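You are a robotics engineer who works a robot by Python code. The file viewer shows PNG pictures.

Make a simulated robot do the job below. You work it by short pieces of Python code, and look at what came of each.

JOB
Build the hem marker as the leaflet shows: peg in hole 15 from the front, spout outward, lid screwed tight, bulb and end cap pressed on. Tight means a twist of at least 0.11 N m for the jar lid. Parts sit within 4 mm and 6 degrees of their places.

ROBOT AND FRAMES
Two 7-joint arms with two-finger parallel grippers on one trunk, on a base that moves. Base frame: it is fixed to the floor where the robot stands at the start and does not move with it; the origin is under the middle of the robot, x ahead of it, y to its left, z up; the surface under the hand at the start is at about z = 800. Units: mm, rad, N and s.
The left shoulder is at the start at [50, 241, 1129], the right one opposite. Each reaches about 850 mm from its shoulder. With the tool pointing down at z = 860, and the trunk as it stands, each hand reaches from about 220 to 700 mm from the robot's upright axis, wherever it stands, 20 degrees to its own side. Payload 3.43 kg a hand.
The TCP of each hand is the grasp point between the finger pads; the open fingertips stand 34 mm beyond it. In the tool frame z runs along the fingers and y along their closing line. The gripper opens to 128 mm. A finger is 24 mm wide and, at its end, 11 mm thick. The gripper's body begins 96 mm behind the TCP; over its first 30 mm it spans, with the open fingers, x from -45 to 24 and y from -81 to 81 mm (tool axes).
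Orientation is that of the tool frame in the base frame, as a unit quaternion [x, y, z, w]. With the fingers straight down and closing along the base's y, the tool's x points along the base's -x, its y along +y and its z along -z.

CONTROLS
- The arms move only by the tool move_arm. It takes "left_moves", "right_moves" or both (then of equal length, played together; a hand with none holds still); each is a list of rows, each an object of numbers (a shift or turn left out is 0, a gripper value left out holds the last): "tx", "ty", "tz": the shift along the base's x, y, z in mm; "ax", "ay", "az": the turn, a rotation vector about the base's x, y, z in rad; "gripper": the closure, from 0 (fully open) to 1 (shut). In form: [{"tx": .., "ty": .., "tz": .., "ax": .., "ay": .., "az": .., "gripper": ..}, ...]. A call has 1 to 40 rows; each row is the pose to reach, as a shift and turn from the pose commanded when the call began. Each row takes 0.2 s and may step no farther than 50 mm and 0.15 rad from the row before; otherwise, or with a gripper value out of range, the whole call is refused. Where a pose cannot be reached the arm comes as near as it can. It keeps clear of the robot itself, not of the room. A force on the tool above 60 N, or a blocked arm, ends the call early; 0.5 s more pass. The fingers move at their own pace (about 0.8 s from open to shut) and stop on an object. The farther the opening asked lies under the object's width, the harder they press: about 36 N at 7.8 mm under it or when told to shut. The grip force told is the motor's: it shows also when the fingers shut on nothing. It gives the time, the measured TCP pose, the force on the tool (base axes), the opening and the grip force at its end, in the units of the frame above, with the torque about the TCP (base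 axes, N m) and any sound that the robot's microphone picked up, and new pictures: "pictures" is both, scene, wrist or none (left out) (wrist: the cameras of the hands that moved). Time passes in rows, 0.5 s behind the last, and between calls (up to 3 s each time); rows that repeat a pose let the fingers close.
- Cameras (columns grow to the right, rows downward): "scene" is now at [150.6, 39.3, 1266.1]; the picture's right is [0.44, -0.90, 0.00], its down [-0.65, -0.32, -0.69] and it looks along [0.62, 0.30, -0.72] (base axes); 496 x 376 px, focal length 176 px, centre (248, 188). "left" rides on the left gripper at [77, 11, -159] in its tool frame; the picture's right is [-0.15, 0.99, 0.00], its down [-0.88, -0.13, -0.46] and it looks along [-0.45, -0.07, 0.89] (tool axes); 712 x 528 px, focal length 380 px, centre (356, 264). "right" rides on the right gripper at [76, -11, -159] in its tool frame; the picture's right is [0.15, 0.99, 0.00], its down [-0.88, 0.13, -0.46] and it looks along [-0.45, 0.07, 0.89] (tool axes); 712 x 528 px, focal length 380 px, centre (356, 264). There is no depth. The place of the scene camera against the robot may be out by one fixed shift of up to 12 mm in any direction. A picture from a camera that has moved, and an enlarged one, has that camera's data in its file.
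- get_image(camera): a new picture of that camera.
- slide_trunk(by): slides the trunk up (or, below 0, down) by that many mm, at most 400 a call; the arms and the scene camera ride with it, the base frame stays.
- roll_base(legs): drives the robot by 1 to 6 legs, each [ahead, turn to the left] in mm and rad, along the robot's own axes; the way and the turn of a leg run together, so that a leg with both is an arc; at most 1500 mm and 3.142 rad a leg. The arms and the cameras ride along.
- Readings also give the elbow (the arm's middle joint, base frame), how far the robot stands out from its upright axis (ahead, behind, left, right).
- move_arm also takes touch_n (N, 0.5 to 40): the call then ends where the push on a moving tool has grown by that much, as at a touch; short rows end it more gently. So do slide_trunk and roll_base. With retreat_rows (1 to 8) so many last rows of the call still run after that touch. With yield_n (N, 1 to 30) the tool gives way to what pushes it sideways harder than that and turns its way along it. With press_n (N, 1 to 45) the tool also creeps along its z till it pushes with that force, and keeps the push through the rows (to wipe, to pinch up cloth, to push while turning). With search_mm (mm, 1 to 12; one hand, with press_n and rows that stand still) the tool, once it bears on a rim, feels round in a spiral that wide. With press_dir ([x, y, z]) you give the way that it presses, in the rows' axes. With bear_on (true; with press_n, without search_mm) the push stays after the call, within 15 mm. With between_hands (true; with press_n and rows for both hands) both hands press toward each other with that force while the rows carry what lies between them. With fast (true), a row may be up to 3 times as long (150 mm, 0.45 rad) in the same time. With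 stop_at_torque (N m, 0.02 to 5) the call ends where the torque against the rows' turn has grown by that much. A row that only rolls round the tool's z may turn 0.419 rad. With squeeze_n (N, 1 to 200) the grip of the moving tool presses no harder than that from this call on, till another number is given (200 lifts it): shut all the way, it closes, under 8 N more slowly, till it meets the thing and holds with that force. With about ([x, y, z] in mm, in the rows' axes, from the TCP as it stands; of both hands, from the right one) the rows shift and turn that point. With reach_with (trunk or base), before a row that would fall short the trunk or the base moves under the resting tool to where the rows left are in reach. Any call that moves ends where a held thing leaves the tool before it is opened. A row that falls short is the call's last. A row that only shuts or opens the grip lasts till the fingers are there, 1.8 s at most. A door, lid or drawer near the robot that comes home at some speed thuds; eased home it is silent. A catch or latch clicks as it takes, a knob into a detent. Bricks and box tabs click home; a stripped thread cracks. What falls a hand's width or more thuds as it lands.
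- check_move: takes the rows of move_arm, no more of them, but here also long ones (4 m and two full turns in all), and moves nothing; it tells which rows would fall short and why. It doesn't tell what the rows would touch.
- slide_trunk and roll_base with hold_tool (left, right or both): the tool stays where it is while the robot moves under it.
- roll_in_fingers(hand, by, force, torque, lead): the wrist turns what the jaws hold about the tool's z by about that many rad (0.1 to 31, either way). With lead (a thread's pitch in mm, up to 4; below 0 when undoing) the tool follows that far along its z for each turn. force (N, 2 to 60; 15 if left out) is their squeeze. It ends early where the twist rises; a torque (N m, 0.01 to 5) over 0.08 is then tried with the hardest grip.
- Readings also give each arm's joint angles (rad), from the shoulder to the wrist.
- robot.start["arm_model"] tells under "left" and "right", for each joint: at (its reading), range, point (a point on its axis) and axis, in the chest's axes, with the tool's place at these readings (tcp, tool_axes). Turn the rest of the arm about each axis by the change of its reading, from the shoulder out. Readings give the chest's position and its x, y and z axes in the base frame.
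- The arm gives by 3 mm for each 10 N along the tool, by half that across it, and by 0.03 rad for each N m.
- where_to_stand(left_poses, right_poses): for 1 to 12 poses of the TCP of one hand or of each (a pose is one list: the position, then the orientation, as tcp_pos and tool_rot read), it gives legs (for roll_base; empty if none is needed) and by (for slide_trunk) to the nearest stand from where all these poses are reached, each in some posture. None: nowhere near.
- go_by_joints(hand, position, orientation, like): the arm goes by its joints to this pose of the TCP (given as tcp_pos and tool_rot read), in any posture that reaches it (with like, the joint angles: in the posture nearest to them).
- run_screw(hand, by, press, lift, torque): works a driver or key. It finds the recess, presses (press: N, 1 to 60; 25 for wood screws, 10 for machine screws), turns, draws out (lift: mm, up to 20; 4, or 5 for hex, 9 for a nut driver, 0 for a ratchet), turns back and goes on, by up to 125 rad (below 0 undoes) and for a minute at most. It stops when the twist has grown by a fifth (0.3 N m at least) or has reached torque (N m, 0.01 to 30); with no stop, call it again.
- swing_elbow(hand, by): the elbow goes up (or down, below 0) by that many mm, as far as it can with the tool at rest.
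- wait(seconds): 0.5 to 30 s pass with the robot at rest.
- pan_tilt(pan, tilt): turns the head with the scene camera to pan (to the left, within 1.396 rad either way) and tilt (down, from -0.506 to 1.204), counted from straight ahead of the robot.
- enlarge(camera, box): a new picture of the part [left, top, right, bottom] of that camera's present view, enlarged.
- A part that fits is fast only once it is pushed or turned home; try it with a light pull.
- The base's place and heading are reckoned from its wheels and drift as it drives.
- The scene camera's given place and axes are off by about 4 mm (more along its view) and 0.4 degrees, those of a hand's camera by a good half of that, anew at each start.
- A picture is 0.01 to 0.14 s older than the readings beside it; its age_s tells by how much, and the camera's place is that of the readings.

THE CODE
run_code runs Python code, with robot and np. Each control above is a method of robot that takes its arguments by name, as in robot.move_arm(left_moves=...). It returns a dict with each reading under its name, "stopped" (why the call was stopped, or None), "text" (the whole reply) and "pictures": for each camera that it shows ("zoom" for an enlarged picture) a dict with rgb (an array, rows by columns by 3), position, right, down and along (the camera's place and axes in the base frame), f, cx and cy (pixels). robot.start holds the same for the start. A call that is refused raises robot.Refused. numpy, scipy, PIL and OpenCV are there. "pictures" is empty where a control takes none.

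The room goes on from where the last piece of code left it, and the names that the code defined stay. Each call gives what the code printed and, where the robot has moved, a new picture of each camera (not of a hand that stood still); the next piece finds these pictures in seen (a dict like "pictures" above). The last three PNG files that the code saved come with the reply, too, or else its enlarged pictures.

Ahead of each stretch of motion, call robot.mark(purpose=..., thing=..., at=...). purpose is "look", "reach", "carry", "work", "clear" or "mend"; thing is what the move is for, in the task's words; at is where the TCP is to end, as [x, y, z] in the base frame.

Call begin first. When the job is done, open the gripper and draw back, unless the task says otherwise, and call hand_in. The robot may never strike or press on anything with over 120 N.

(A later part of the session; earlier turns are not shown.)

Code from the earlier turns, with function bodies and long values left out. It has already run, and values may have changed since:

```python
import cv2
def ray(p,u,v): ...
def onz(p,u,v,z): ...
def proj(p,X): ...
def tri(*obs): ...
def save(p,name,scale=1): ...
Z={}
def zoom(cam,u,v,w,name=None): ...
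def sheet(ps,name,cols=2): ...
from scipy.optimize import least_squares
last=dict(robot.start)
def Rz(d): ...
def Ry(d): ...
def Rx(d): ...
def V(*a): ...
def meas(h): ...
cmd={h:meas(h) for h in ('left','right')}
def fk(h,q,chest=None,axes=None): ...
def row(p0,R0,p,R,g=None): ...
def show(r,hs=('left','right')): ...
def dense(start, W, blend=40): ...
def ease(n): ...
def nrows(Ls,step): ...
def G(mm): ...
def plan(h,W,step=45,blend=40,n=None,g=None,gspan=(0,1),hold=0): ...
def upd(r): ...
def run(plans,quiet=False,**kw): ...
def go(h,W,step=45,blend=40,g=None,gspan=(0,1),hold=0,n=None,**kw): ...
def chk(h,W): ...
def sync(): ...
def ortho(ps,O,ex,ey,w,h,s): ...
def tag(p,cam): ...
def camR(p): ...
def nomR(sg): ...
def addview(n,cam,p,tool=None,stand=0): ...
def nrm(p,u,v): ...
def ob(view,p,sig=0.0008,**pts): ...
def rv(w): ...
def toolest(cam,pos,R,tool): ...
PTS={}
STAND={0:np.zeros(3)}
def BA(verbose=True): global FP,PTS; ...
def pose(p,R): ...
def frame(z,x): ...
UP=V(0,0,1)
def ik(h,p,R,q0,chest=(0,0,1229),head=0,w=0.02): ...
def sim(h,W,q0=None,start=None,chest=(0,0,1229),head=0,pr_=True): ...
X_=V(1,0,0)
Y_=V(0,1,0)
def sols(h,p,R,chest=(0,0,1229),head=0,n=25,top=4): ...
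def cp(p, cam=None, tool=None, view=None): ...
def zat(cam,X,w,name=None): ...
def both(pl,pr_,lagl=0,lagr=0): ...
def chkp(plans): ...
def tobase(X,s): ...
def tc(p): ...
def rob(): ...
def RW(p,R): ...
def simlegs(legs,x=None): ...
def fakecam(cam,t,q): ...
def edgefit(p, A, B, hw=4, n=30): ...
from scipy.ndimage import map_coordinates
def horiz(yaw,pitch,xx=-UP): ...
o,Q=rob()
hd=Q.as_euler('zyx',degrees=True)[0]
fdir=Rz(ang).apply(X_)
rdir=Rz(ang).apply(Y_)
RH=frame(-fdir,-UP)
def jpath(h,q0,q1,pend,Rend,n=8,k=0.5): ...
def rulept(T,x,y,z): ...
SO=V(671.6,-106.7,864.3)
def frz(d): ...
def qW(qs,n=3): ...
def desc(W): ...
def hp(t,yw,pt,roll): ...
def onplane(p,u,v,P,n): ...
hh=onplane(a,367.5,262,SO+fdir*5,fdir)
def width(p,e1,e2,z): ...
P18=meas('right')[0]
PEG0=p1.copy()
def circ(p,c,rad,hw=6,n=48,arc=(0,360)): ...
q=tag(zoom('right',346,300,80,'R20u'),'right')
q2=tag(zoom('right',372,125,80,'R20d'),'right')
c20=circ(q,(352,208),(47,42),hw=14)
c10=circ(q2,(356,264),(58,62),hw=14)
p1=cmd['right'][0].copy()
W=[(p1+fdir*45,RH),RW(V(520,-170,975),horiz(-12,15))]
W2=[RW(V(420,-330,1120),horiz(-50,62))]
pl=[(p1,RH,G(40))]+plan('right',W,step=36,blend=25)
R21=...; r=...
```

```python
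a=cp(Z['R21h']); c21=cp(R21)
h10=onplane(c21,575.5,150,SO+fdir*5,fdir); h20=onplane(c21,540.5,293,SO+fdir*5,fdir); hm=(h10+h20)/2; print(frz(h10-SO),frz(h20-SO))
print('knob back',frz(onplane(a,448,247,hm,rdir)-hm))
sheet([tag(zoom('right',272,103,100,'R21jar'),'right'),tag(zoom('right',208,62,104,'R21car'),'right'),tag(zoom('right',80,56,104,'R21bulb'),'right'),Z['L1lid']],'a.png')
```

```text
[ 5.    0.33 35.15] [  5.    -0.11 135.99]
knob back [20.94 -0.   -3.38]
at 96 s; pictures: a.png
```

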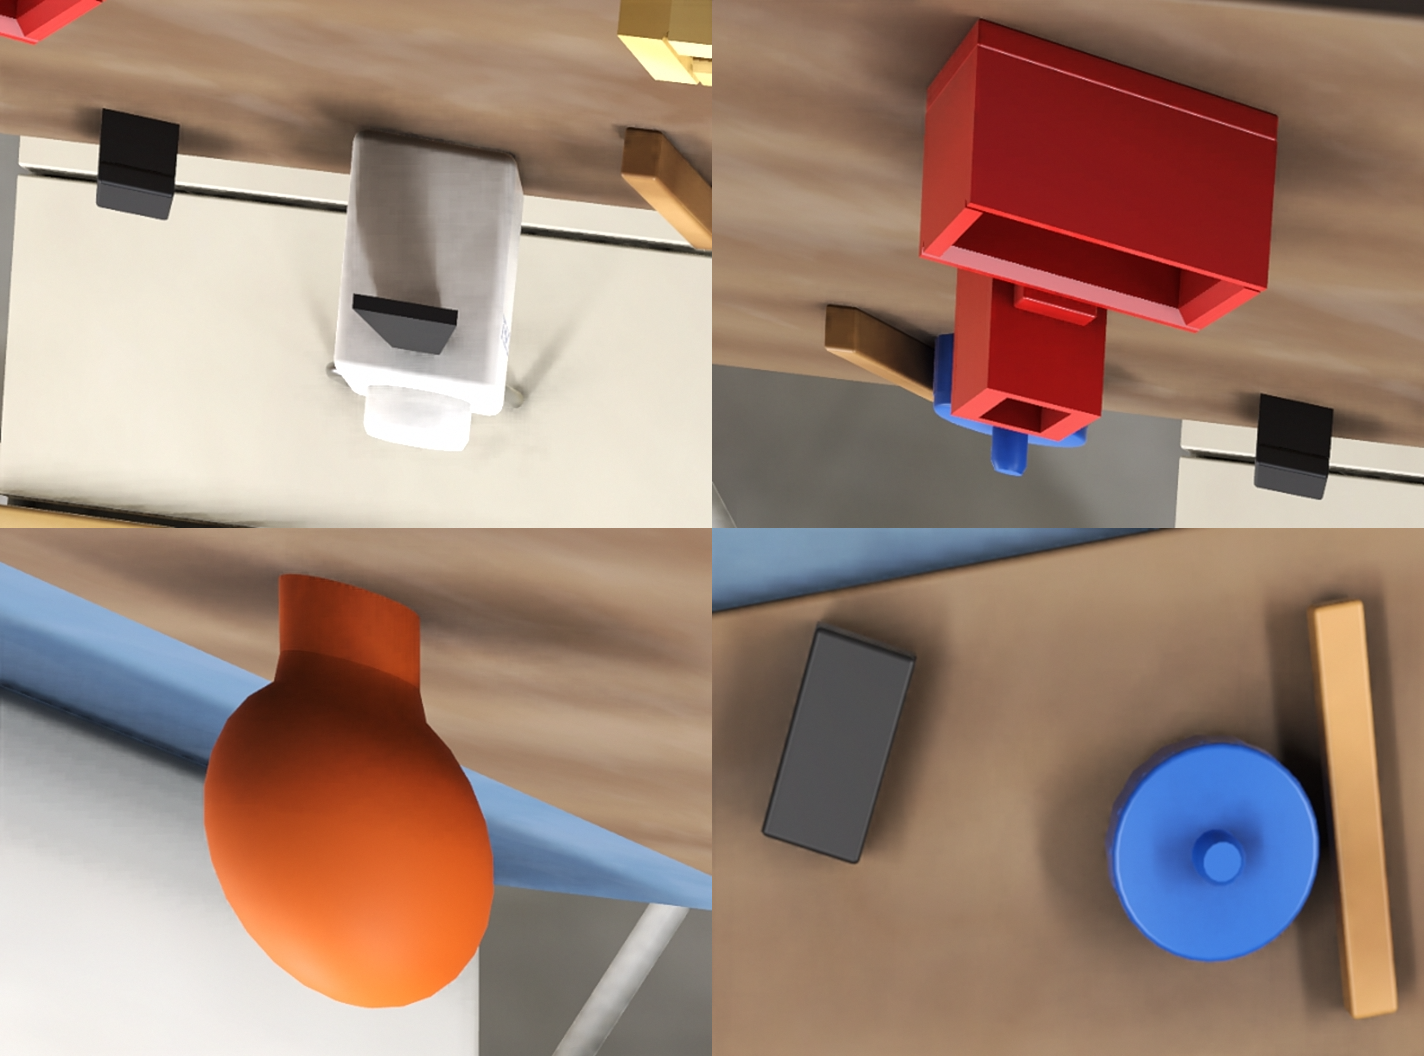

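```python
addview('R21','right',R21,R21['tool'],stand=3)
ob('R21',Z['R21jar'],sp1=(353,307),sp0=(457,324),cap2=(99,180),cap3=(174,191))
ob('R21',Z['R21car'],c2=(257,204),c3=(555,288),c1=(208,255),s1=(239,414),s3=(389,415),s2=(273,388),nip=(296,470),stick=(143,349))
ob('L1',Z['L1lid'],nip=(510,334),cap2=(146,335),cap3=(50,305),stick=(640,489)); ob('L0',Z['L0lid'],nip=(501,328),cap2=(168,328),cap3=(81,302),stick=(616,464))
for k,x in dict(nip=(370,440,833),cap2=(365,385,823),cap3=(360,368,823),stick=(405,455,816)).items(): PTS[k]=V(*x)
BA()
for k in ('nip','cap2','cap3','stick','sp0','sp1','neck','s0','s1','s2','s3','c0','c1','c2','c3'): print(k,PTS[k].round(1))
def hgt(p,u,v,xy):
    o_,d=ray(p,u,v); t=((np.array(xy)[:2]-o_[:2])@d[:2])/(d[:2]@d[:2]); return (o_+d*t).round(1)
l1=cp(Z['L1lid'],'left',view='L1'); cc=cp(Z['R21car'],view='R21'); cb=cp(Z['R21bulb'],view='R21'); cj=cp(Z['R21jar'],view='R21')
n3=tobase(PTS['nip'],3); print('lid top',hgt(cc,222,410,n3),hgt(cc,374,440,n3),'bottom',hgt(cc,224,338,n3))
print('lid rim',onz(l1,397,322,822),onz(l1,608,322,822),'stick edge',onz(l1,600,80,816),onz(l1,640,489,816),onz(l1,685,483,816))
print('cap',[onz(l1,*uv,823).round(1) for uv in ((106,98),(204,129),(146,335),(50,305))])
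lb=cp(Z['L0bulb'],'left',view='L0')
for z in (848,852): bc=onz(lb,365,274,z); print('bulb',bc,hgt(cb,349,310,tobase(bc,3)),tobase(bc,3))
b3=tobase(bc,3); print('top',hgt(cb,350,473,b3),'neck',hgt(cb,280,52,b3),hgt(cb,419,92,b3),hgt(cb,281,128,b3),hgt(cb,276,153,b3))
j3=tobase(PTS['neck'],3); print('jar shoulder',hgt(cj,367,390,j3),hgt(cj,470,404,j3),'top',hgt(cj,416,437,j3))
lj=cp(Z['L0jar'],'left',view='L0'); l2=cp(Z['L2jar'],view='L2'); print([onz(l2,*uv,858).round(1) for uv in ((149,118),(378,141),(380,379),(163,354))])
def silh(p,pts): return cv2.convexHull(np.array([proj(p,x) for x in pts],np.float32))
def cyl(c0,ax,prof,n=40):
    ax=ax/np.linalg.norm(ax); u1=np.cross(ax,V(0.3,0.5,0.8)); u1/=np.linalg.norm(u1); u2=np.cross(ax,u1); t=np.linspace(0,2*np.pi,n,endpoint=False)
    return np.array([c0+ax*h+r_*(np.cos(a)*u1+np.sin(a)*u2) for h,r_ in prof for a in t])
pts=[(278,255),(290,208),(325,179),(380,174),(440,171),(490,185),(519,245),(500,298),(440,332),(390,330),(335,326),(295,305)]
def knob(x):
    ax=fdir+UP*x[1]+rdir*x[2]; return cyl(hm-fdir*5,ax,[(x[0],7.3),(x[0]+.7,8),(x[0]+14.5,8),(x[0]+15.5,7.6),(x[0]+16,6.5)])
for yw in (0,0.04,-0.04):
    s=least_squares(lambda x:[cv2.pointPolygonTest(silh(a,knob([*x,yw])),(float(u),float(v)),True) for u,v in pts],[11,-0.08],diff_step=1e-2); print(yw,s.x,np.abs(s.fun).max())
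```

```text
cost 48.56000950496764 n 356 CAL {'left': array([-4.91 ,  1.124,  1.772,  0.894,  4.447,  0.221]), 'right': array([-0.846,  0.01 ,  1.682,  0.178, -0.118, -1.347]), 'scene': array([-0.975, -2.   , -0.223, -0.23 ,  0.002, -0.915])} finger [11.722  0.715 34.031] stands {0: array([0., 0., 0.]), 1: array([ -0.157,  -3.678, -14.602]), 2: array([ 1.893, -5.899, -8.123]), 3: array([ 59.253,  85.993, -72.272])}
big [('L1', 'rf0', array([-2.5,  1.2])), ('R4', 'b0', array([ 3.9, -2.2]))] fin 1.0528629071724638
{'L0': array([ 0.4,  0.2,  0.1, -0. , -0.4, -1. ]), 'R0': array([ 0., -0., -0.,  0., -0., -0.]), 'L1': array([-0.2,  0.1, -0.1,  0.2,  0.5,  0.4]), 'R1': array([ 0. , -0.1,  0. , -0.3, -0.1,  0.6]), 'R2': array([-0.4,  0.1,  0.1,  0.7,  0.8, -0.2]), 'L2': array([-0.5, -0.3, -0.1,  0.1,  0.2,  0.1]), 'L3': array([ 0.5, -0. ,  0.2, -0.2, -0.2,  0.7]), 'R3': array([ 0.1, -0.2, -0.2, -0.5, -0.2, -0.2]), 'R4': array([-0. , -0. , -0.1,  0. , -0. , -0. ]), 'R5': array([ 0. , -0. ,  0.3, -0.2, -0.3, -0. ]), 'R11': array([ 0.1,  0.3, -0.2,  0.3, -0.2, -0.1]), 'S9': array([-0., -0.,  0.,  0., -0.,  0.]), 'R21': array([-0.1, -0.3, -0. , -0.1, -0. ,  0.1])}
nip [377.2 441.9 833. ]
cap2 [370.  383.4 822.9]
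cap3 [363.4 368.4 822. ]
stick [407.4 463.2 816.5]
sp0 [407.3 284.4 849.8]
sp1 [412.3 305.8 849.7]
neck [363.  306.2 869.3]
s0 [508.  358.8 849.2]
s1 [519.8 373.4 849.4]
s2 [546.7 351.3 849.5]
s3 [534.7 336.4 849.5]
c0 [533.2 320.6 833.3]
c1 [561.9 355.5 833.3]
c2 [596.5 327.  833.7]
c3 [567.7 291.9 833.5]
lid top [307.9 342.6 823.2] [293.6 312.2 822.6] bottom [308.  342.9 807.4]
lid rim [374.077 424.656 822.   ] [379.098 459.118 822.   ] stick edge [342.966 461.458 816.   ] [407.489 463.173 816.   ] [407.612 470.852 816.   ]
cap [array([333.8, 382.3, 823. ]), array([340.5, 397.2, 823. ]), array([370. , 383.4, 823. ]), array([363.1, 368.5, 823. ])]
bulb [548.856 499.381 848.   ] [467.7 397.6 846.4] [467.524 397.377 848.   ]
bulb [546.518 498.339 852.   ] [466.9 398.2 846.2] [465.267 396.169 852.   ]
top [466.9 398.3 873.6] neck [472.7 405.5 807.4] [460.6 389.9 807.4] [472.7 405.5 819.4] [473.2 406.  823.7]
jar shoulder [299.2 202.6 860.3] [293.4 179.9 859.5] top [296.1 191.1 868.7]
[array([350. , 327.2, 858. ]), array([385.1, 319.9, 858. ]), array([376.8, 284.6, 858. ]), array([341.7, 292.6, 858. ])]
0 [10.431 -0.114] 3.1725053617235743
0.04 [11.554 -0.109] 3.60730564117011
-0.04 [ 9.46  -0.119] 2.8533750253907595
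at 96 s; pictures: none, as the robot has not moved
```

```python
p1,R1_=cmd['left']
robot.mark(purpose='clear',thing='rule',at=(p1+fdir*50).round().tolist())
r=run({'left':[(p1+UP*1.0,R1_,None),(p1+UP*1.0,R1_,G(56)),(p1+UP*1+fdir*6,R1_,None),(p1+UP*2+fdir*28,R1_,None),(p1+UP*4+fdir*50,R1_,None)]})
cmd['left']=meas('left')
R22=tag(robot.get_image(camera='right')['pictures']['right'],'right')
sheet([zat('right',hh+fdir*5,110,'R22h'),R22],'a.png')
```

```text
t 98.0 stopped None
left [753.4, -120.1, 1119.3] [0.706, -0.05, -0.705, -0.049] F [-0.2, 0.4, 0.5] M [0.0, -0.02, 0.02] open 56.1 grip 0.0 q [1.22, 0.363, -1.599, 1.988, -0.363, -1.372, 1.576] elb [1021.3, -450.9, 1127.6]
chest [1309.3, -81.7, 1230.3] base [1308.0, -83.2, -3.025]
>> left joints allow a turn about the tool's z of: [5.76, -2.443]
>> stops so far: 3
at 98 s; pictures: scene, left, a.png
```

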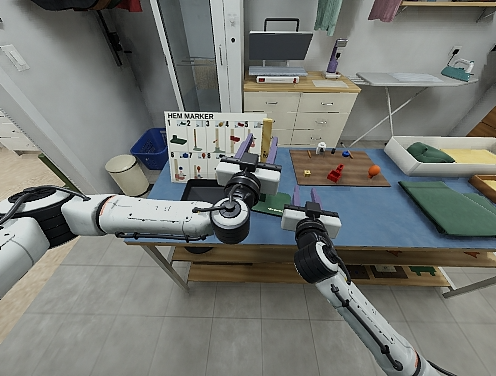

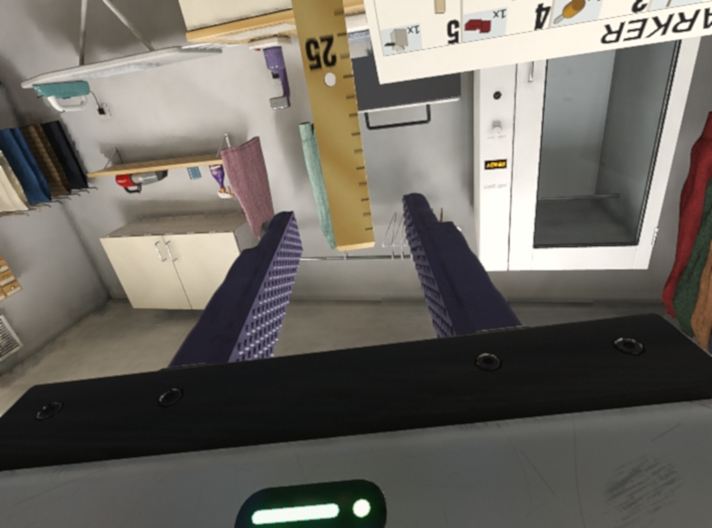

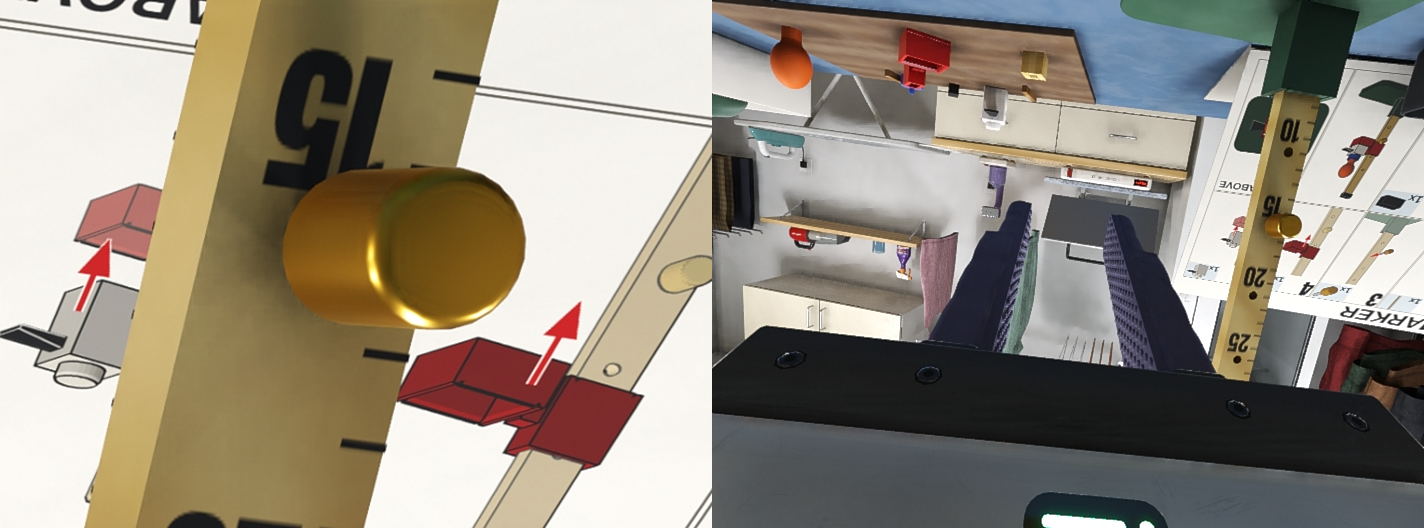

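```python
def tilt(az,th): return frame((Rz(az+180)*Ry(90-th)).apply(X_),Rz(az).apply(X_))
def tipto(P,R): return (np.array(P,float)-R.apply([0,0,34]),R)
S0=V(716.9,-17.3,0); f0=Rz(-12.1).apply(X_); r0=Rz(-12.1).apply(Y_); az0=77.9; C0=S0+49*r0
poses=dict(sliderpick=tipto((565,324,815),tilt(-39.5,28)),slidertop=tipto(C0+UP*1185,tilt(az0,28)),sliderdown=tipto(C0+UP*960,tilt(az0,28)),
 jarpick=tipto((363,306,842),tilt(-12.5,28)),jarplace=tipto(C0+UP*990,tilt(az0,28)),lidpick=tipto((377,442,813),tilt(-78,20)),
 lidA=tipto(C0+UP*1013,tilt(az0+60,20)),lidB=tipto(C0+UP*1013,tilt(az0-60,20)),bulb=tipto((550,500,836),tilt(-25,25)),bulbplace=tipto(C0+UP*1055,tilt(az0,25)),
 cappick=tipto((352,383,814),tilt(-25,20)),capplace=tipto(S0+UP*1175,tilt(az0,20)))
for ax_,hd_,zz in (((1190,280),245,1229),((1190,280),245,1170),((1190,240),240,1170)):
    print(ax_,hd_,zz)
    for k,(p,R) in poses.items():
        q,e,m,el=ik('right',p,R,V(1.5,1.2,-1.6,1.2,1.4,-1.1,1.0),(*ax_,zz),hd_); print('  ',k,q.round(2),'e %.1f m %.2f'%(e,m),el.round())
    for z in (1200,1060):
        q,e,m,el=ik('left',S0+f0*110+UP*z,frame(-f0,-UP),np.array(last['left_joint angles']),(*ax_,zz),hd_); print('   left',z,q.round(2),'e %.1f m %.2f'%(e,m),el.round())
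```

```text
(1190, 280) 245 1229
   sliderpick [ 1.08  1.69 -1.77  2.06  0.89 -1.3   2.45] e 0.0 m 0.46 [ 677.  484. 1234.]
   slidertop [ 1.93  1.34 -1.23  2.13  1.74 -1.7   0.61] e 0.0 m 0.31 [ 646.  388. 1267.]
   sliderdown [ 1.47  1.53 -1.59  2.36  1.17 -1.1   0.69] e 0.0 m 0.15 [ 657.  438. 1225.]
   jarpick [ 1.18  1.63 -1.71  1.41  1.13 -0.9   1.42] e 0.0 m 0.86 [ 669.  468. 1226.]
   jarplace [ 1.53  1.54 -1.53  2.37  1.27 -1.17  0.66] e 0.0 m 0.15 [ 657.  439. 1229.]
   lidpick [ 1.07  1.47 -1.74  0.8   1.66 -1.15  1.88] e 0.0 m 0.76 [ 654.  427. 1201.]
   lidA [ 2.29  1.32 -2.27  1.92  1.97 -1.26 -0.78] e 0.0 m 0.29 [ 649.  393. 1279.]
   lidB [ 1.86  1.08 -1.76  2.21  1.39 -1.67  1.92] e 0.0 m 0.31 [ 644.  306. 1271.]
   bulb [ 0.87  2.2  -1.91  2.05  0.78 -0.62  2.  ] e 0.0 m 0.36 [ 770.  567. 1333.]
   bulbplace [ 1.6   1.46 -1.32  2.29  1.5  -1.42  0.62] e 0.0 m 0.22 [ 651.  418. 1235.]
   cappick [ 1.03  1.6  -1.68  1.11  1.52 -0.85  1.22] e 0.0 m 0.88 [ 666.  461. 1222.]
   capplace [ 2.01  1.12 -1.44  1.87  1.73 -1.72  0.56] e 0.0 m 0.29 [ 647.  327. 1296.]
   left 1200 [ 1.52  0.36 -1.6   1.84 -0.31 -0.14  1.82] e 0.0 m 0.67 [1343. -174. 1212.]
   left 1060 [ 1.01  0.33 -1.44  1.69 -0.53  0.01  1.57] e 0.0 m 0.73 [1353. -132. 1070.]
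(1190, 280) 245 1170
   sliderpick [ 1.21  1.8  -1.7   2.16  0.98 -1.45  2.33] e 0.0 m 0.36 [ 694.  511. 1186.]
   slidertop [ 2.16  1.24 -1.33  1.98  1.82 -1.8   0.59] e 0.0 m 0.21 [ 650.  369. 1241.]
   sliderdown [ 1.61  1.53 -1.49  2.36  1.37 -1.25  0.64] e 0.0 m 0.15 [ 657.  438. 1173.]
   jarpick [ 1.34  1.71 -1.67  1.49  1.13 -1.08  1.32] e 0.0 m 0.85 [ 680.  489. 1174.]
   jarplace [ 1.47  1.51 -1.23  2.34  1.45 -1.35  0.63] e 0.0 m 0.17 [ 655.  433. 1173.]
   lidpick [ 1.26  1.58 -1.7   0.92  1.5  -1.32  1.9 ] e 0.0 m 0.68 [ 663.  453. 1162.]
   lidA [ 1.78  1.34 -1.49  1.88  1.93 -1.55 -0.69] e 0.0 m 0.45 [ 644.  383. 1190.]
   lidB [ 1.92  1.07 -1.62  2.16  1.52 -1.8   1.87] e 0.0 m 0.21 [ 646.  305. 1226.]
   bulb [ 0.77  2.36 -1.74  2.13  1.01 -0.63  1.8 ] e 0.0 m 0.21 [ 801.  567. 1316.]
   bulbplace [ 1.57  1.39 -1.07  2.22  1.62 -1.61  0.61] e 0.0 m 0.29 [ 646.  397. 1179.]
   cappick [ 1.27  1.7  -1.69  1.21  1.42 -1.04  1.19] e 0.0 m 0.86 [ 678.  486. 1174.]
   capplace [ 2.17  1.04 -1.49  1.73  1.81 -1.8   0.52] e 0.0 m 0.20 [ 657.  316. 1270.]
   left 1200 [ 1.64  0.36 -1.55  1.84  0.27 -0.14  1.38] e 0.0 m 0.67 [1344. -174. 1190.]
   left 1060 [ 1.23  0.35 -1.54  1.78 -0.51 -0.09  1.76] e 0.0 m 0.73 [1348. -159. 1071.]
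(1190, 240) 240 1170
   sliderpick [ 1.2   1.79 -1.69  2.16  0.95 -1.43  2.27] e 0.0 m 0.36 [ 712.  509. 1185.]
   slidertop [ 2.13  1.23 -1.28  2.    1.87 -1.79  0.56] e 0.0 m 0.22 [ 659.  373. 1240.]
   sliderdown [ 1.53  1.53 -1.41  2.39  1.39 -1.24  0.59] e 0.0 m 0.12 [ 672.  443. 1172.]
   jarpick [ 1.34  1.66 -1.66  1.47  1.14 -1.07  1.26] e 0.0 m 0.90 [ 691.  480. 1170.]
   jarplace [ 1.44  1.51 -1.19  2.37  1.48 -1.33  0.57] e 0.0 m 0.14 [ 670.  438. 1172.]
   lidpick [ 1.27  1.5  -1.68  0.87  1.47 -1.33  1.83] e 0.0 m 0.68 [ 670.  438. 1156.]
   lidA [ 1.72  1.32 -1.43  1.91  1.94 -1.57 -0.72] e 0.0 m 0.44 [ 653.  382. 1187.]
   lidB [ 1.97  1.05 -1.67  2.21  1.55 -1.76  1.85] e 0.0 m 0.25 [ 652.  310. 1235.]
   bulb [ 0.85  2.33 -1.72  2.08  1.06 -0.66  1.64] e 0.0 m 0.24 [ 825.  568. 1298.]
   bulbplace [ 1.69  1.39 -1.19  2.25  1.67 -1.57  0.57] e 0.0 m 0.26 [ 658.  405. 1186.]
   cappick [ 1.22  1.64 -1.62  1.17  1.42 -1.04  1.13] e 0.0 m 0.93 [ 687.  473. 1169.]
   capplace [ 1.85  0.97 -1.05  1.77  1.72 -1.97  0.54] e 0.0 m 0.04 [ 654.  285. 1232.]
   left 1200 [ 1.61  0.42 -1.51  2.01  0.22 -0.34  1.41] e 0.0 m 0.50 [1321. -230. 1182.]
   left 1060 [ 1.25  0.41 -1.6   1.95 -0.46 -0.29  1.7 ] e 0.0 m 0.56 [1327. -217. 1078.]
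at 98 s; pictures: none, as the robot has not moved
```

```python
Bp=tobase(V(1200,335,0),3); hB=np.radians(248)-STAND[3][2]/1000; x=np.array(last['robot x, y, heading']); d=Bp[:2]-x[:2]
def wrap(a): return (a+np.pi)%(2*np.pi)-np.pi
az=np.arctan2(d[1],d[0]); legs=[[0,float(wrap(az-x[2]))],[float(np.linalg.norm(d))-40,0]]; print(Bp,legs,wrap(hB-az))
pl=plan('left',[RW(V(500,-60,1190),horiz(-35,0)),RW(V(465,-185,1235),horiz(-75,0))],g=0.0)
prr=plan('right',[RW(V(430,-340,1060),horiz(-50,45)),RW(V(290,-490,1110),horiz(-100,62))],g=G(70))
B=both(pl,prr,5,0)
if chkp(B):
    robot.mark(purpose='reach',thing='slider',at=tobase(V(578,313,845),3).round().tolist())
    r=run(B); print(last['stands out'])
    if not r['stopped']:
        r=upd(robot.roll_base(legs=legs)); sync(); show(r)
        S23=r['pictures']['scene']; save(S23,'a.png',2)
```

```text
[1128.837  280.444    0.   ] [[0, -1.2296082549308984], [365.3838459206266, 0]] 2.3721113645950584
15 right hand would fall short: row 10, 11, 12, 13, 14, 15 (row 10: the arm would meet the robot's body; short by 8.0 mm and 0.035 rad; another posture of the arm reaches the last pose; with reach_with the robot looks for a place from which the rows are in reach)
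at 98 s; pictures: scene
```

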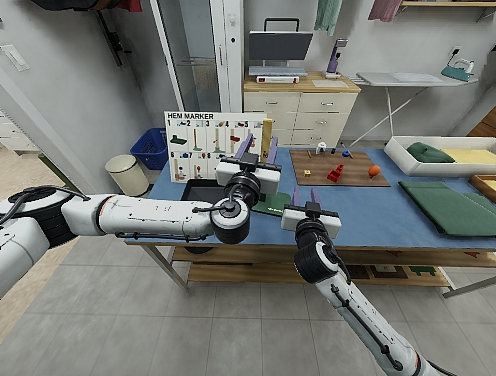

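```python
def fromB(w,ax_=(1195,335),hd_=248):
    Qb=Rz(hd_).inv(); return RW(Qb.apply(w[0]-V(*ax_,0)),Qb*w[1])
def upw(w,dz): return (w[0]+UP*dz,w[1])
Wr=[RW(V(500,-380,1020),horiz(-40,45)),RW(V(330,-580,1060),horiz(-95,62))]
sim('right',Wr,chest=last['chest position'],head=hd)
prr=plan('right',Wr,g=G(70)); B=both(pl,prr,5,0); chkp(B)
def chk2(Wl,Wr):
    r=robot.check_move(left_moves=[row(*cmd['left'],*Wl[min(i,len(Wl)-1)]) for i in range(len(Wr))],right_moves=[row(*cmd['right'],*w) for w in Wr]); print(r['text'])
Wl=[RW(V(500,-60,1190),horiz(-35,0)),fromB((S0+f0*110+UP*1200,frame(-f0,-UP)))]
P_=poses
for seq in ([P_['sliderpick'],upw(P_['sliderpick'],250),P_['slidertop'],P_['sliderdown']],[P_['jarpick'],upw(P_['jarplace'],50),P_['jarplace']],[P_['lidpick'],upw(P_['jarplace'],50),P_['lidA'],P_['lidB']],[P_['bulb'],P_['bulbplace']],[P_['cappick'],P_['capplace']]):
    chk2(Wl,Wr+[fromB(w) for w in seq])
```

```text
[ 768.  236. 1020.] [ 0.4  -0.04  0.14  2.15 -0.48 -1.79  0.26] err 0.0 margin 0.22/0.22 dq 0.20 elbow [1095.  125.  953.]
[ 913.  455. 1060.] [ 1.13 -0.14  1.02  1.97 -1.31 -1.67  0.03] err 0.0 margin 0.05/0.26 dq 0.26 elbow [ 952.   93. 1108.]
15 every row is in reach
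every row is in reach
every row is in reach
every row is in reach
right hand would fall short: row 4 (row 4: joint 4, 6 at its end (1 is at the shoulder); short by 305.0 mm and 1.065 rad; another posture of the arm reaches the last pose; with reach_with the robot looks for a place from which the rows are in reach)
every row is in reach
at 98 s; pictures: scene
```

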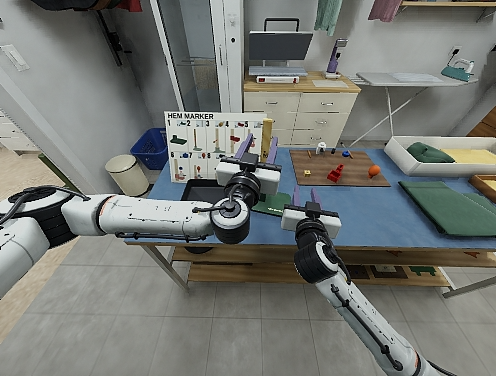

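```python
PW,RWt=RW(V(310,-560,1060),horiz(-100,62)); q0=np.array(last['right_joint angles'])
q1,e,m,el=ik('right',PW,RWt,V(1.6,1.5,-1.6,2.0,1.2,-1.6,2.2),last['chest position'],hd); print(q1,e,m)
for t in np.linspace(0,1,9):
    p,M,pts=fk('right',q0+(q1-q0)*t); print(Q.inv().apply(p-o).round(),'cam',Q.inv().apply(p+M@V(100,0,-159)-o).round(),'elbow',Q.inv().apply(pts[3]-o).round())
robot.mark(purpose='reach',thing='slider',at=tobase(V(578,313,845),3).round().tolist())
try:
    r=upd(robot.go_by_joints(hand='right',position=PW.tolist(),orientation=RWt.as_quat().tolist(),like=q1.tolist())); show(r,('right',))
    cmd['right']=(PW,RWt) if not r['stopped'] else meas('right')
except robot.Refused as ex_: print(' refused',ex_)
```

```text
[ 0.793  1.679 -0.715  2.048  1.253 -1.864  2.079] 0.0019122270637924295 0.14290410319441693
[ 518. -170.  973.] cam [ 342. -133.  918.] elbow [  89. -316.  931.]
[ 527. -208.  947.] cam [ 348. -160.  915.] elbow [ 112. -367.  953.]
[ 529. -259.  929.] cam [ 353. -193.  923.] elbow [ 130. -415.  985.]
[ 522. -319.  924.] cam [ 357. -230.  942.] elbow [ 141. -457. 1025.]
[ 503. -383.  931.] cam [ 360. -268.  971.] elbow [ 141. -492. 1071.]
[ 472. -445.  951.] cam [ 361. -304. 1009.] elbow [ 132. -520. 1120.]
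[ 428. -498.  982.] cam [ 359. -339. 1053.] elbow [ 113. -539. 1168.]
[ 373. -538. 1019.] cam [ 352. -371. 1102.] elbow [  84. -550. 1215.]
[ 310. -560. 1060.] cam [ 339. -400. 1153.] elbow [  46. -551. 1255.]
t 101.8 stopped None
right [934.1, 437.1, 1058.7] [-0.666, 0.706, 0.167, 0.176] F [0.4, 0.0, 0.9] M [-0.02, -0.01, 0.04] open 40.4 grip 0.1 q [0.714, 1.686, -0.642, 2.046, 1.26, -1.855, 2.086] elb [1199.2, 462.9, 1260.9]
chest [1309.4, -81.8, 1229.9] base [1308.0, -83.2, -3.025]
>> stops so far: 3
at 102 s; pictures: scene, right, left
```

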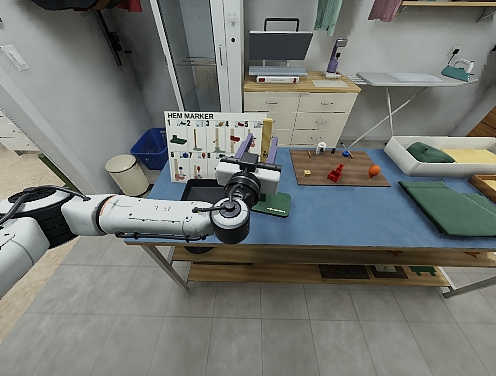

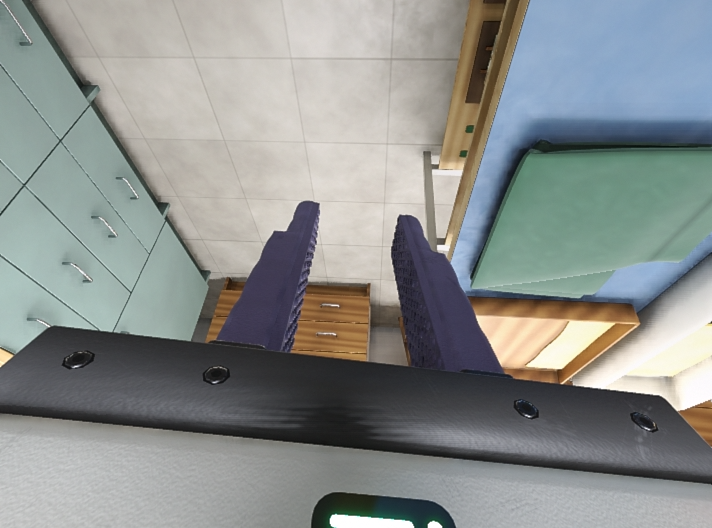

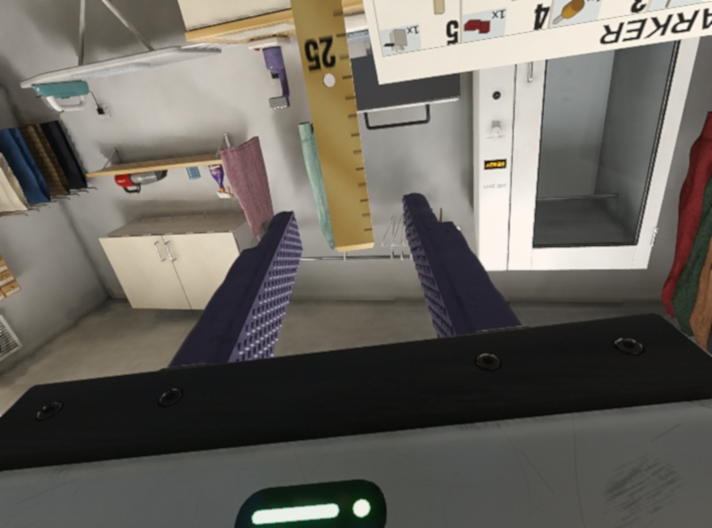

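```python
pl=plan('left',[RW(V(500,-60,1190),horiz(-35,0)),RW(V(465,-185,1235),horiz(-75,0))],g=0.0)
if chkp({'left':pl}):
    robot.mark(purpose='clear',thing='rule',at=pl[-1][0].round().tolist())
    r=run({'left':pl}); print(last['stands out'])
    if not r['stopped']:
        robot.mark(purpose='reach',thing='slider',at=tobase(V(578,313,845),3).round().tolist())
        r=upd(robot.roll_base(legs=[[0,-1.2],[355,0]])); sync(); show(r)
        S23=r['pictures']['scene']; save(S23,'a.png',2)
```

```text
10 every row is in reach
t 104.2 stopped None
left [825.6, 46.4, 1233.4] [-0.584, 0.397, 0.585, 0.398] F [-0.6, 0.8, 0.0] M [-0.05, -0.02, -0.03] open 127.5 grip 0.0 q [1.566, 0.379, -1.559, 1.813, 0.07, -0.122, 1.497] elb [1008.9, -459.1, 1229.1]
chest [1308.4, -82.7, 1232.5] base [1308.0, -83.2, -3.025]
>> left joints allow a turn about the tool's z of: [6.283, -3.316]
>> stops so far: 3
[548.0, 280.0, 389.0, 612.0]
t 109.7 stopped None
left [1107.2, 728.3, 1234.2] [-0.251, 0.661, 0.251, 0.661] F [0.2, -0.6, -0.1] M [-0.01, 0.05, 0.03] open 127.5 grip 0.0 q [1.566, 0.379, -1.559, 1.813, 0.072, -0.124, 1.496] elb [696.6, 384.6, 1230.3]
right [1512.4, 756.5, 1059.3] [-0.14, 0.96, 0.035, 0.24] F [0.4, 0.7, 0.1] M [-0.01, 0.0, 0.02] open 40.4 grip 0.0 q [0.768, 1.681, -0.702, 2.047, 1.25, -1.855, 2.086] elb [1622.8, 515.7, 1258.9]
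chest [1151.4, 229.3, 1231.6] base [1150.7, 228.8, 2.038]
>> stops so far: 3
at 110 s; pictures: scene, right, left, a.png
```

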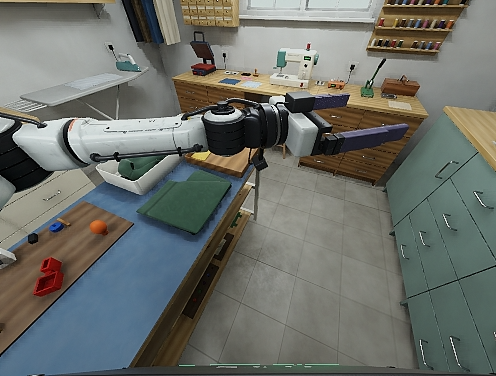

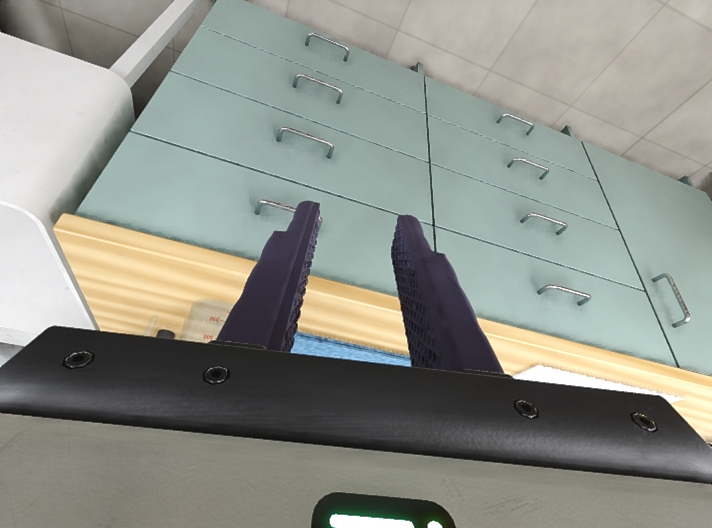

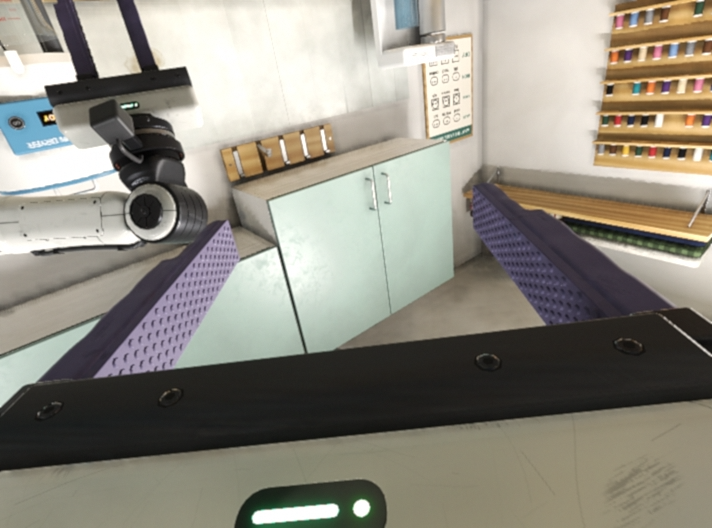

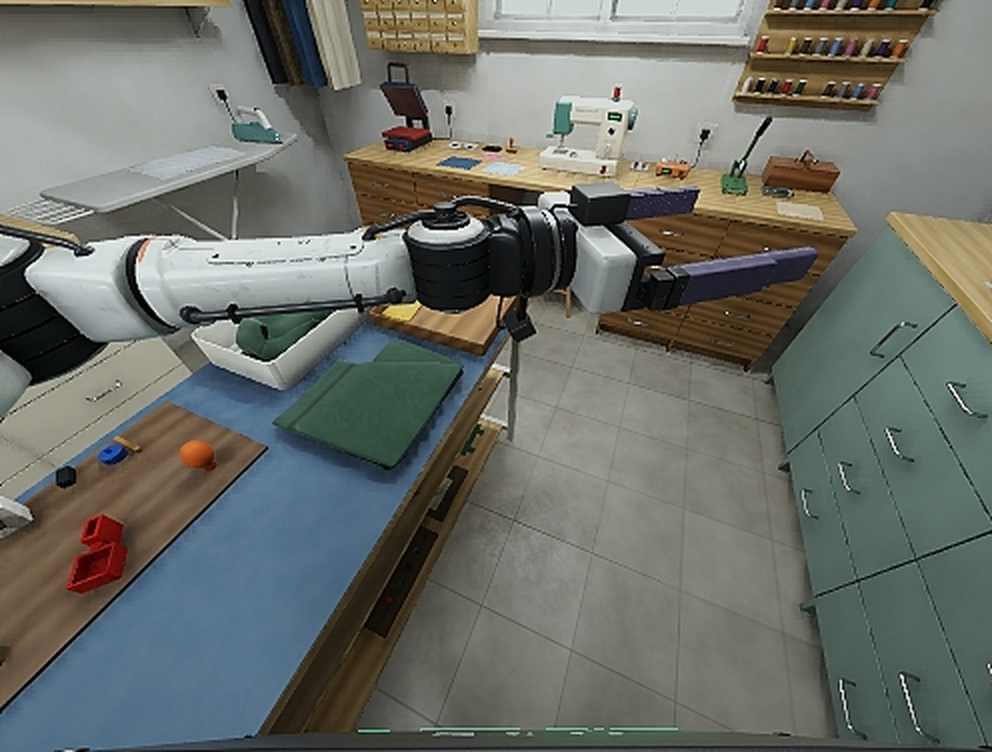

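```python
e1,e2=onz(S23,131,367,803),onz(S23,246,180,803); t=(e2-e1)/np.linalg.norm(e2-e1); nrm_=V(t[1],-t[0],0); x=np.array(last['robot x, y, heading'])
dist=(V(x[0],x[1],0)-e1)@nrm_; print(e1,e2,'dist',dist,'edge az',np.degrees(np.arctan2(t[1],t[0])),'slider',onz(S23,50,265,849),tobase(V(527,355,849),3))
k=-(V(np.cos(x[2]),np.sin(x[2]),0)@nrm_); a_=float(np.clip((dist-300)/k,0,60)); turn=float(wrap(np.arctan2(t[1],t[0])+np.radians(158)-x[2]))*0.985; print(a_,turn)
robot.mark(purpose='reach',thing='slider',at=tobase(V(578,313,845),3).round().tolist())
r=upd(robot.roll_base(legs=([[a_,0]] if a_>12 else [])+[[0,turn]])); sync(); show(r)
r=upd(robot.pan_tilt(pan=-0.8,tilt=0.7)); sync()
S24=r['pictures']['scene']; save(S24,'a.png',2)
```

```text
[849.797 240.35  803.   ] [799.057 904.614 803.   ] dist 299.14932635877074 edge az 94.36804902686643 slider [480.453 286.553 849.   ] [456.15  251.795 849.   ]
0.0 2.3311535816179902
t 115.7 stopped None
left [855.0, -177.2, 1233.3] [-0.706, -0.003, 0.708, -0.003] F [0.1, -0.4, -0.3] M [0.02, 0.0, 0.0] open 127.5 grip 0.1 q [1.566, 0.379, -1.559, 1.813, 0.073, -0.124, 1.494] elb [1390.4, -194.4, 1230.3]
right [531.5, 67.3, 1058.9] [0.948, -0.206, -0.237, -0.051] F [-0.6, 0.3, -0.4] M [0.02, -0.01, -0.05] open 40.4 grip 0.0 q [0.766, 1.681, -0.7, 2.047, 1.25, -1.855, 2.086] elb [606.5, 322.7, 1258.3]
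chest [1151.3, 229.3, 1231.6] base [1149.4, 229.6, -1.821]
>> stops so far: 3
at 117 s; pictures: scene, right, left, a.png
```

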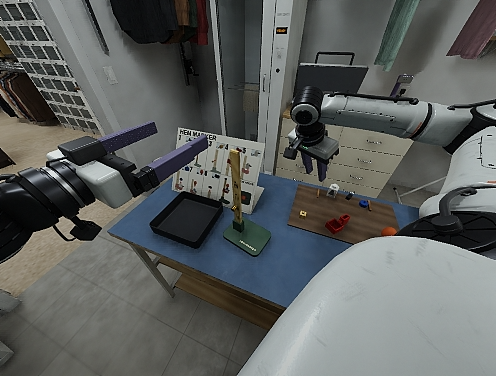

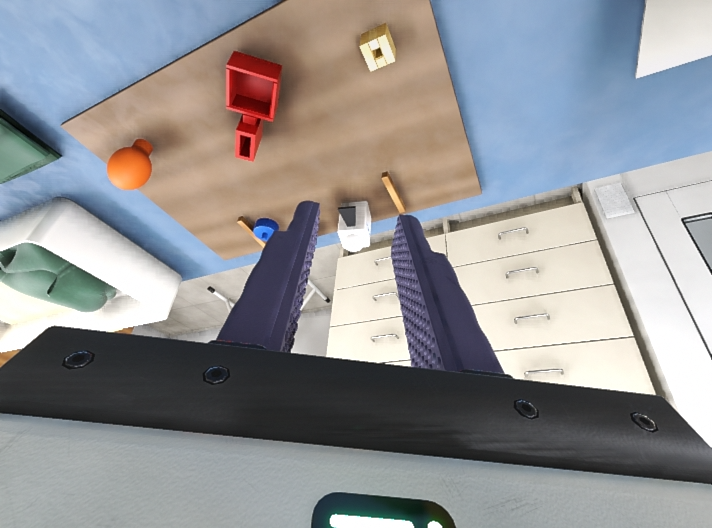

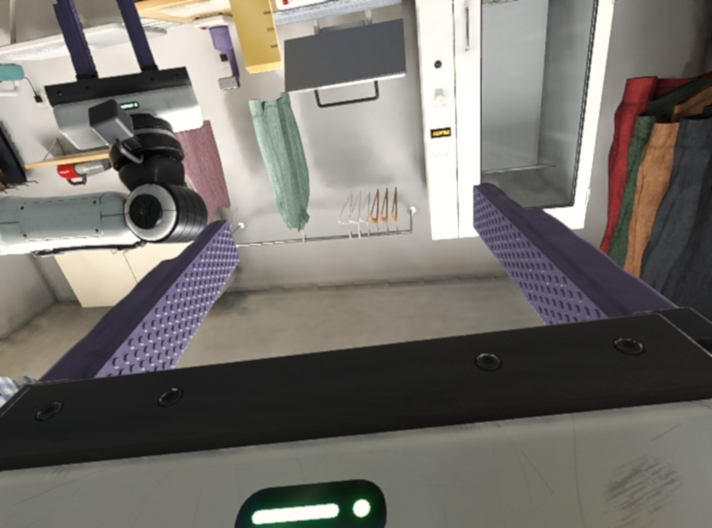

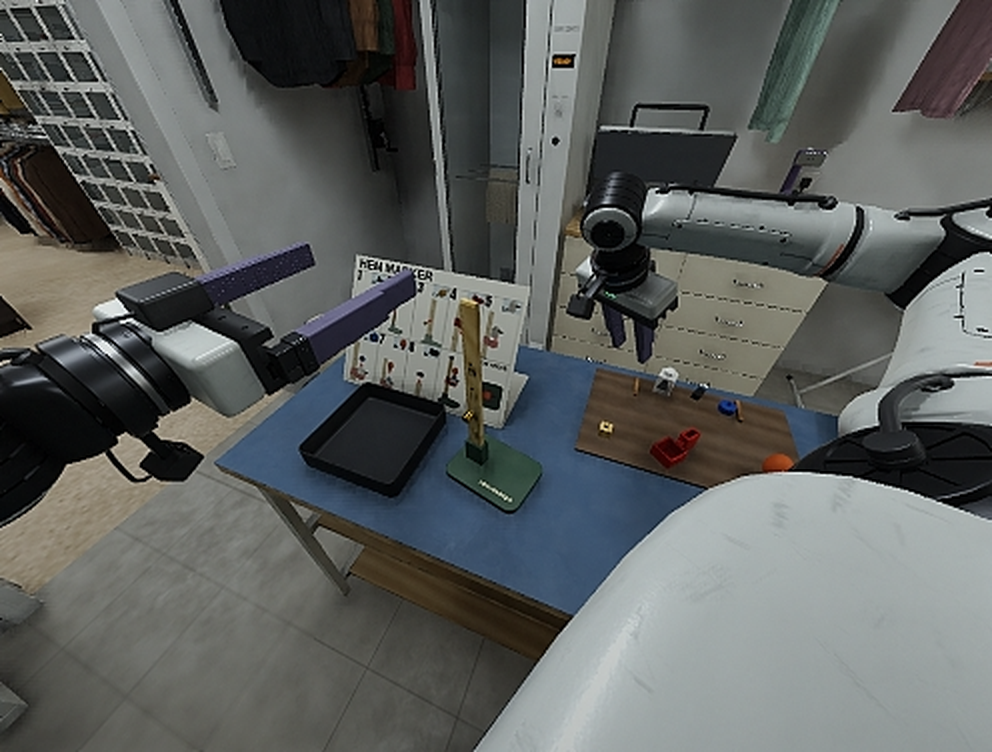

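```python
R24=tag(dict(seen['right']),'right'); L24=tag(dict(seen['left']),'left'); S24=tag(dict(seen['scene']),'scene')
sheet([tag(zoom('right',254,106,160,'R24car'),'right'),tag(zoom('right',378,47,89,'R24b'),'right'),tag(zoom('right',353,222,89,'R24jar'),'right'),tag(zoom('left',260,50,100,'L24top'),'left')],'a.png')
sheet([tag(zoom('scene',238,226,36,'S24s'),'scene'),tag(zoom('scene',237,207,30,'S24p'),'scene'),tag(zoom('scene',235,155,30,'S24t'),'scene'),tag(zoom('scene',338,224,36,'S24car'),'scene')],'b.png')
```

```text
at 117 s; pictures: a.png, b.png
```

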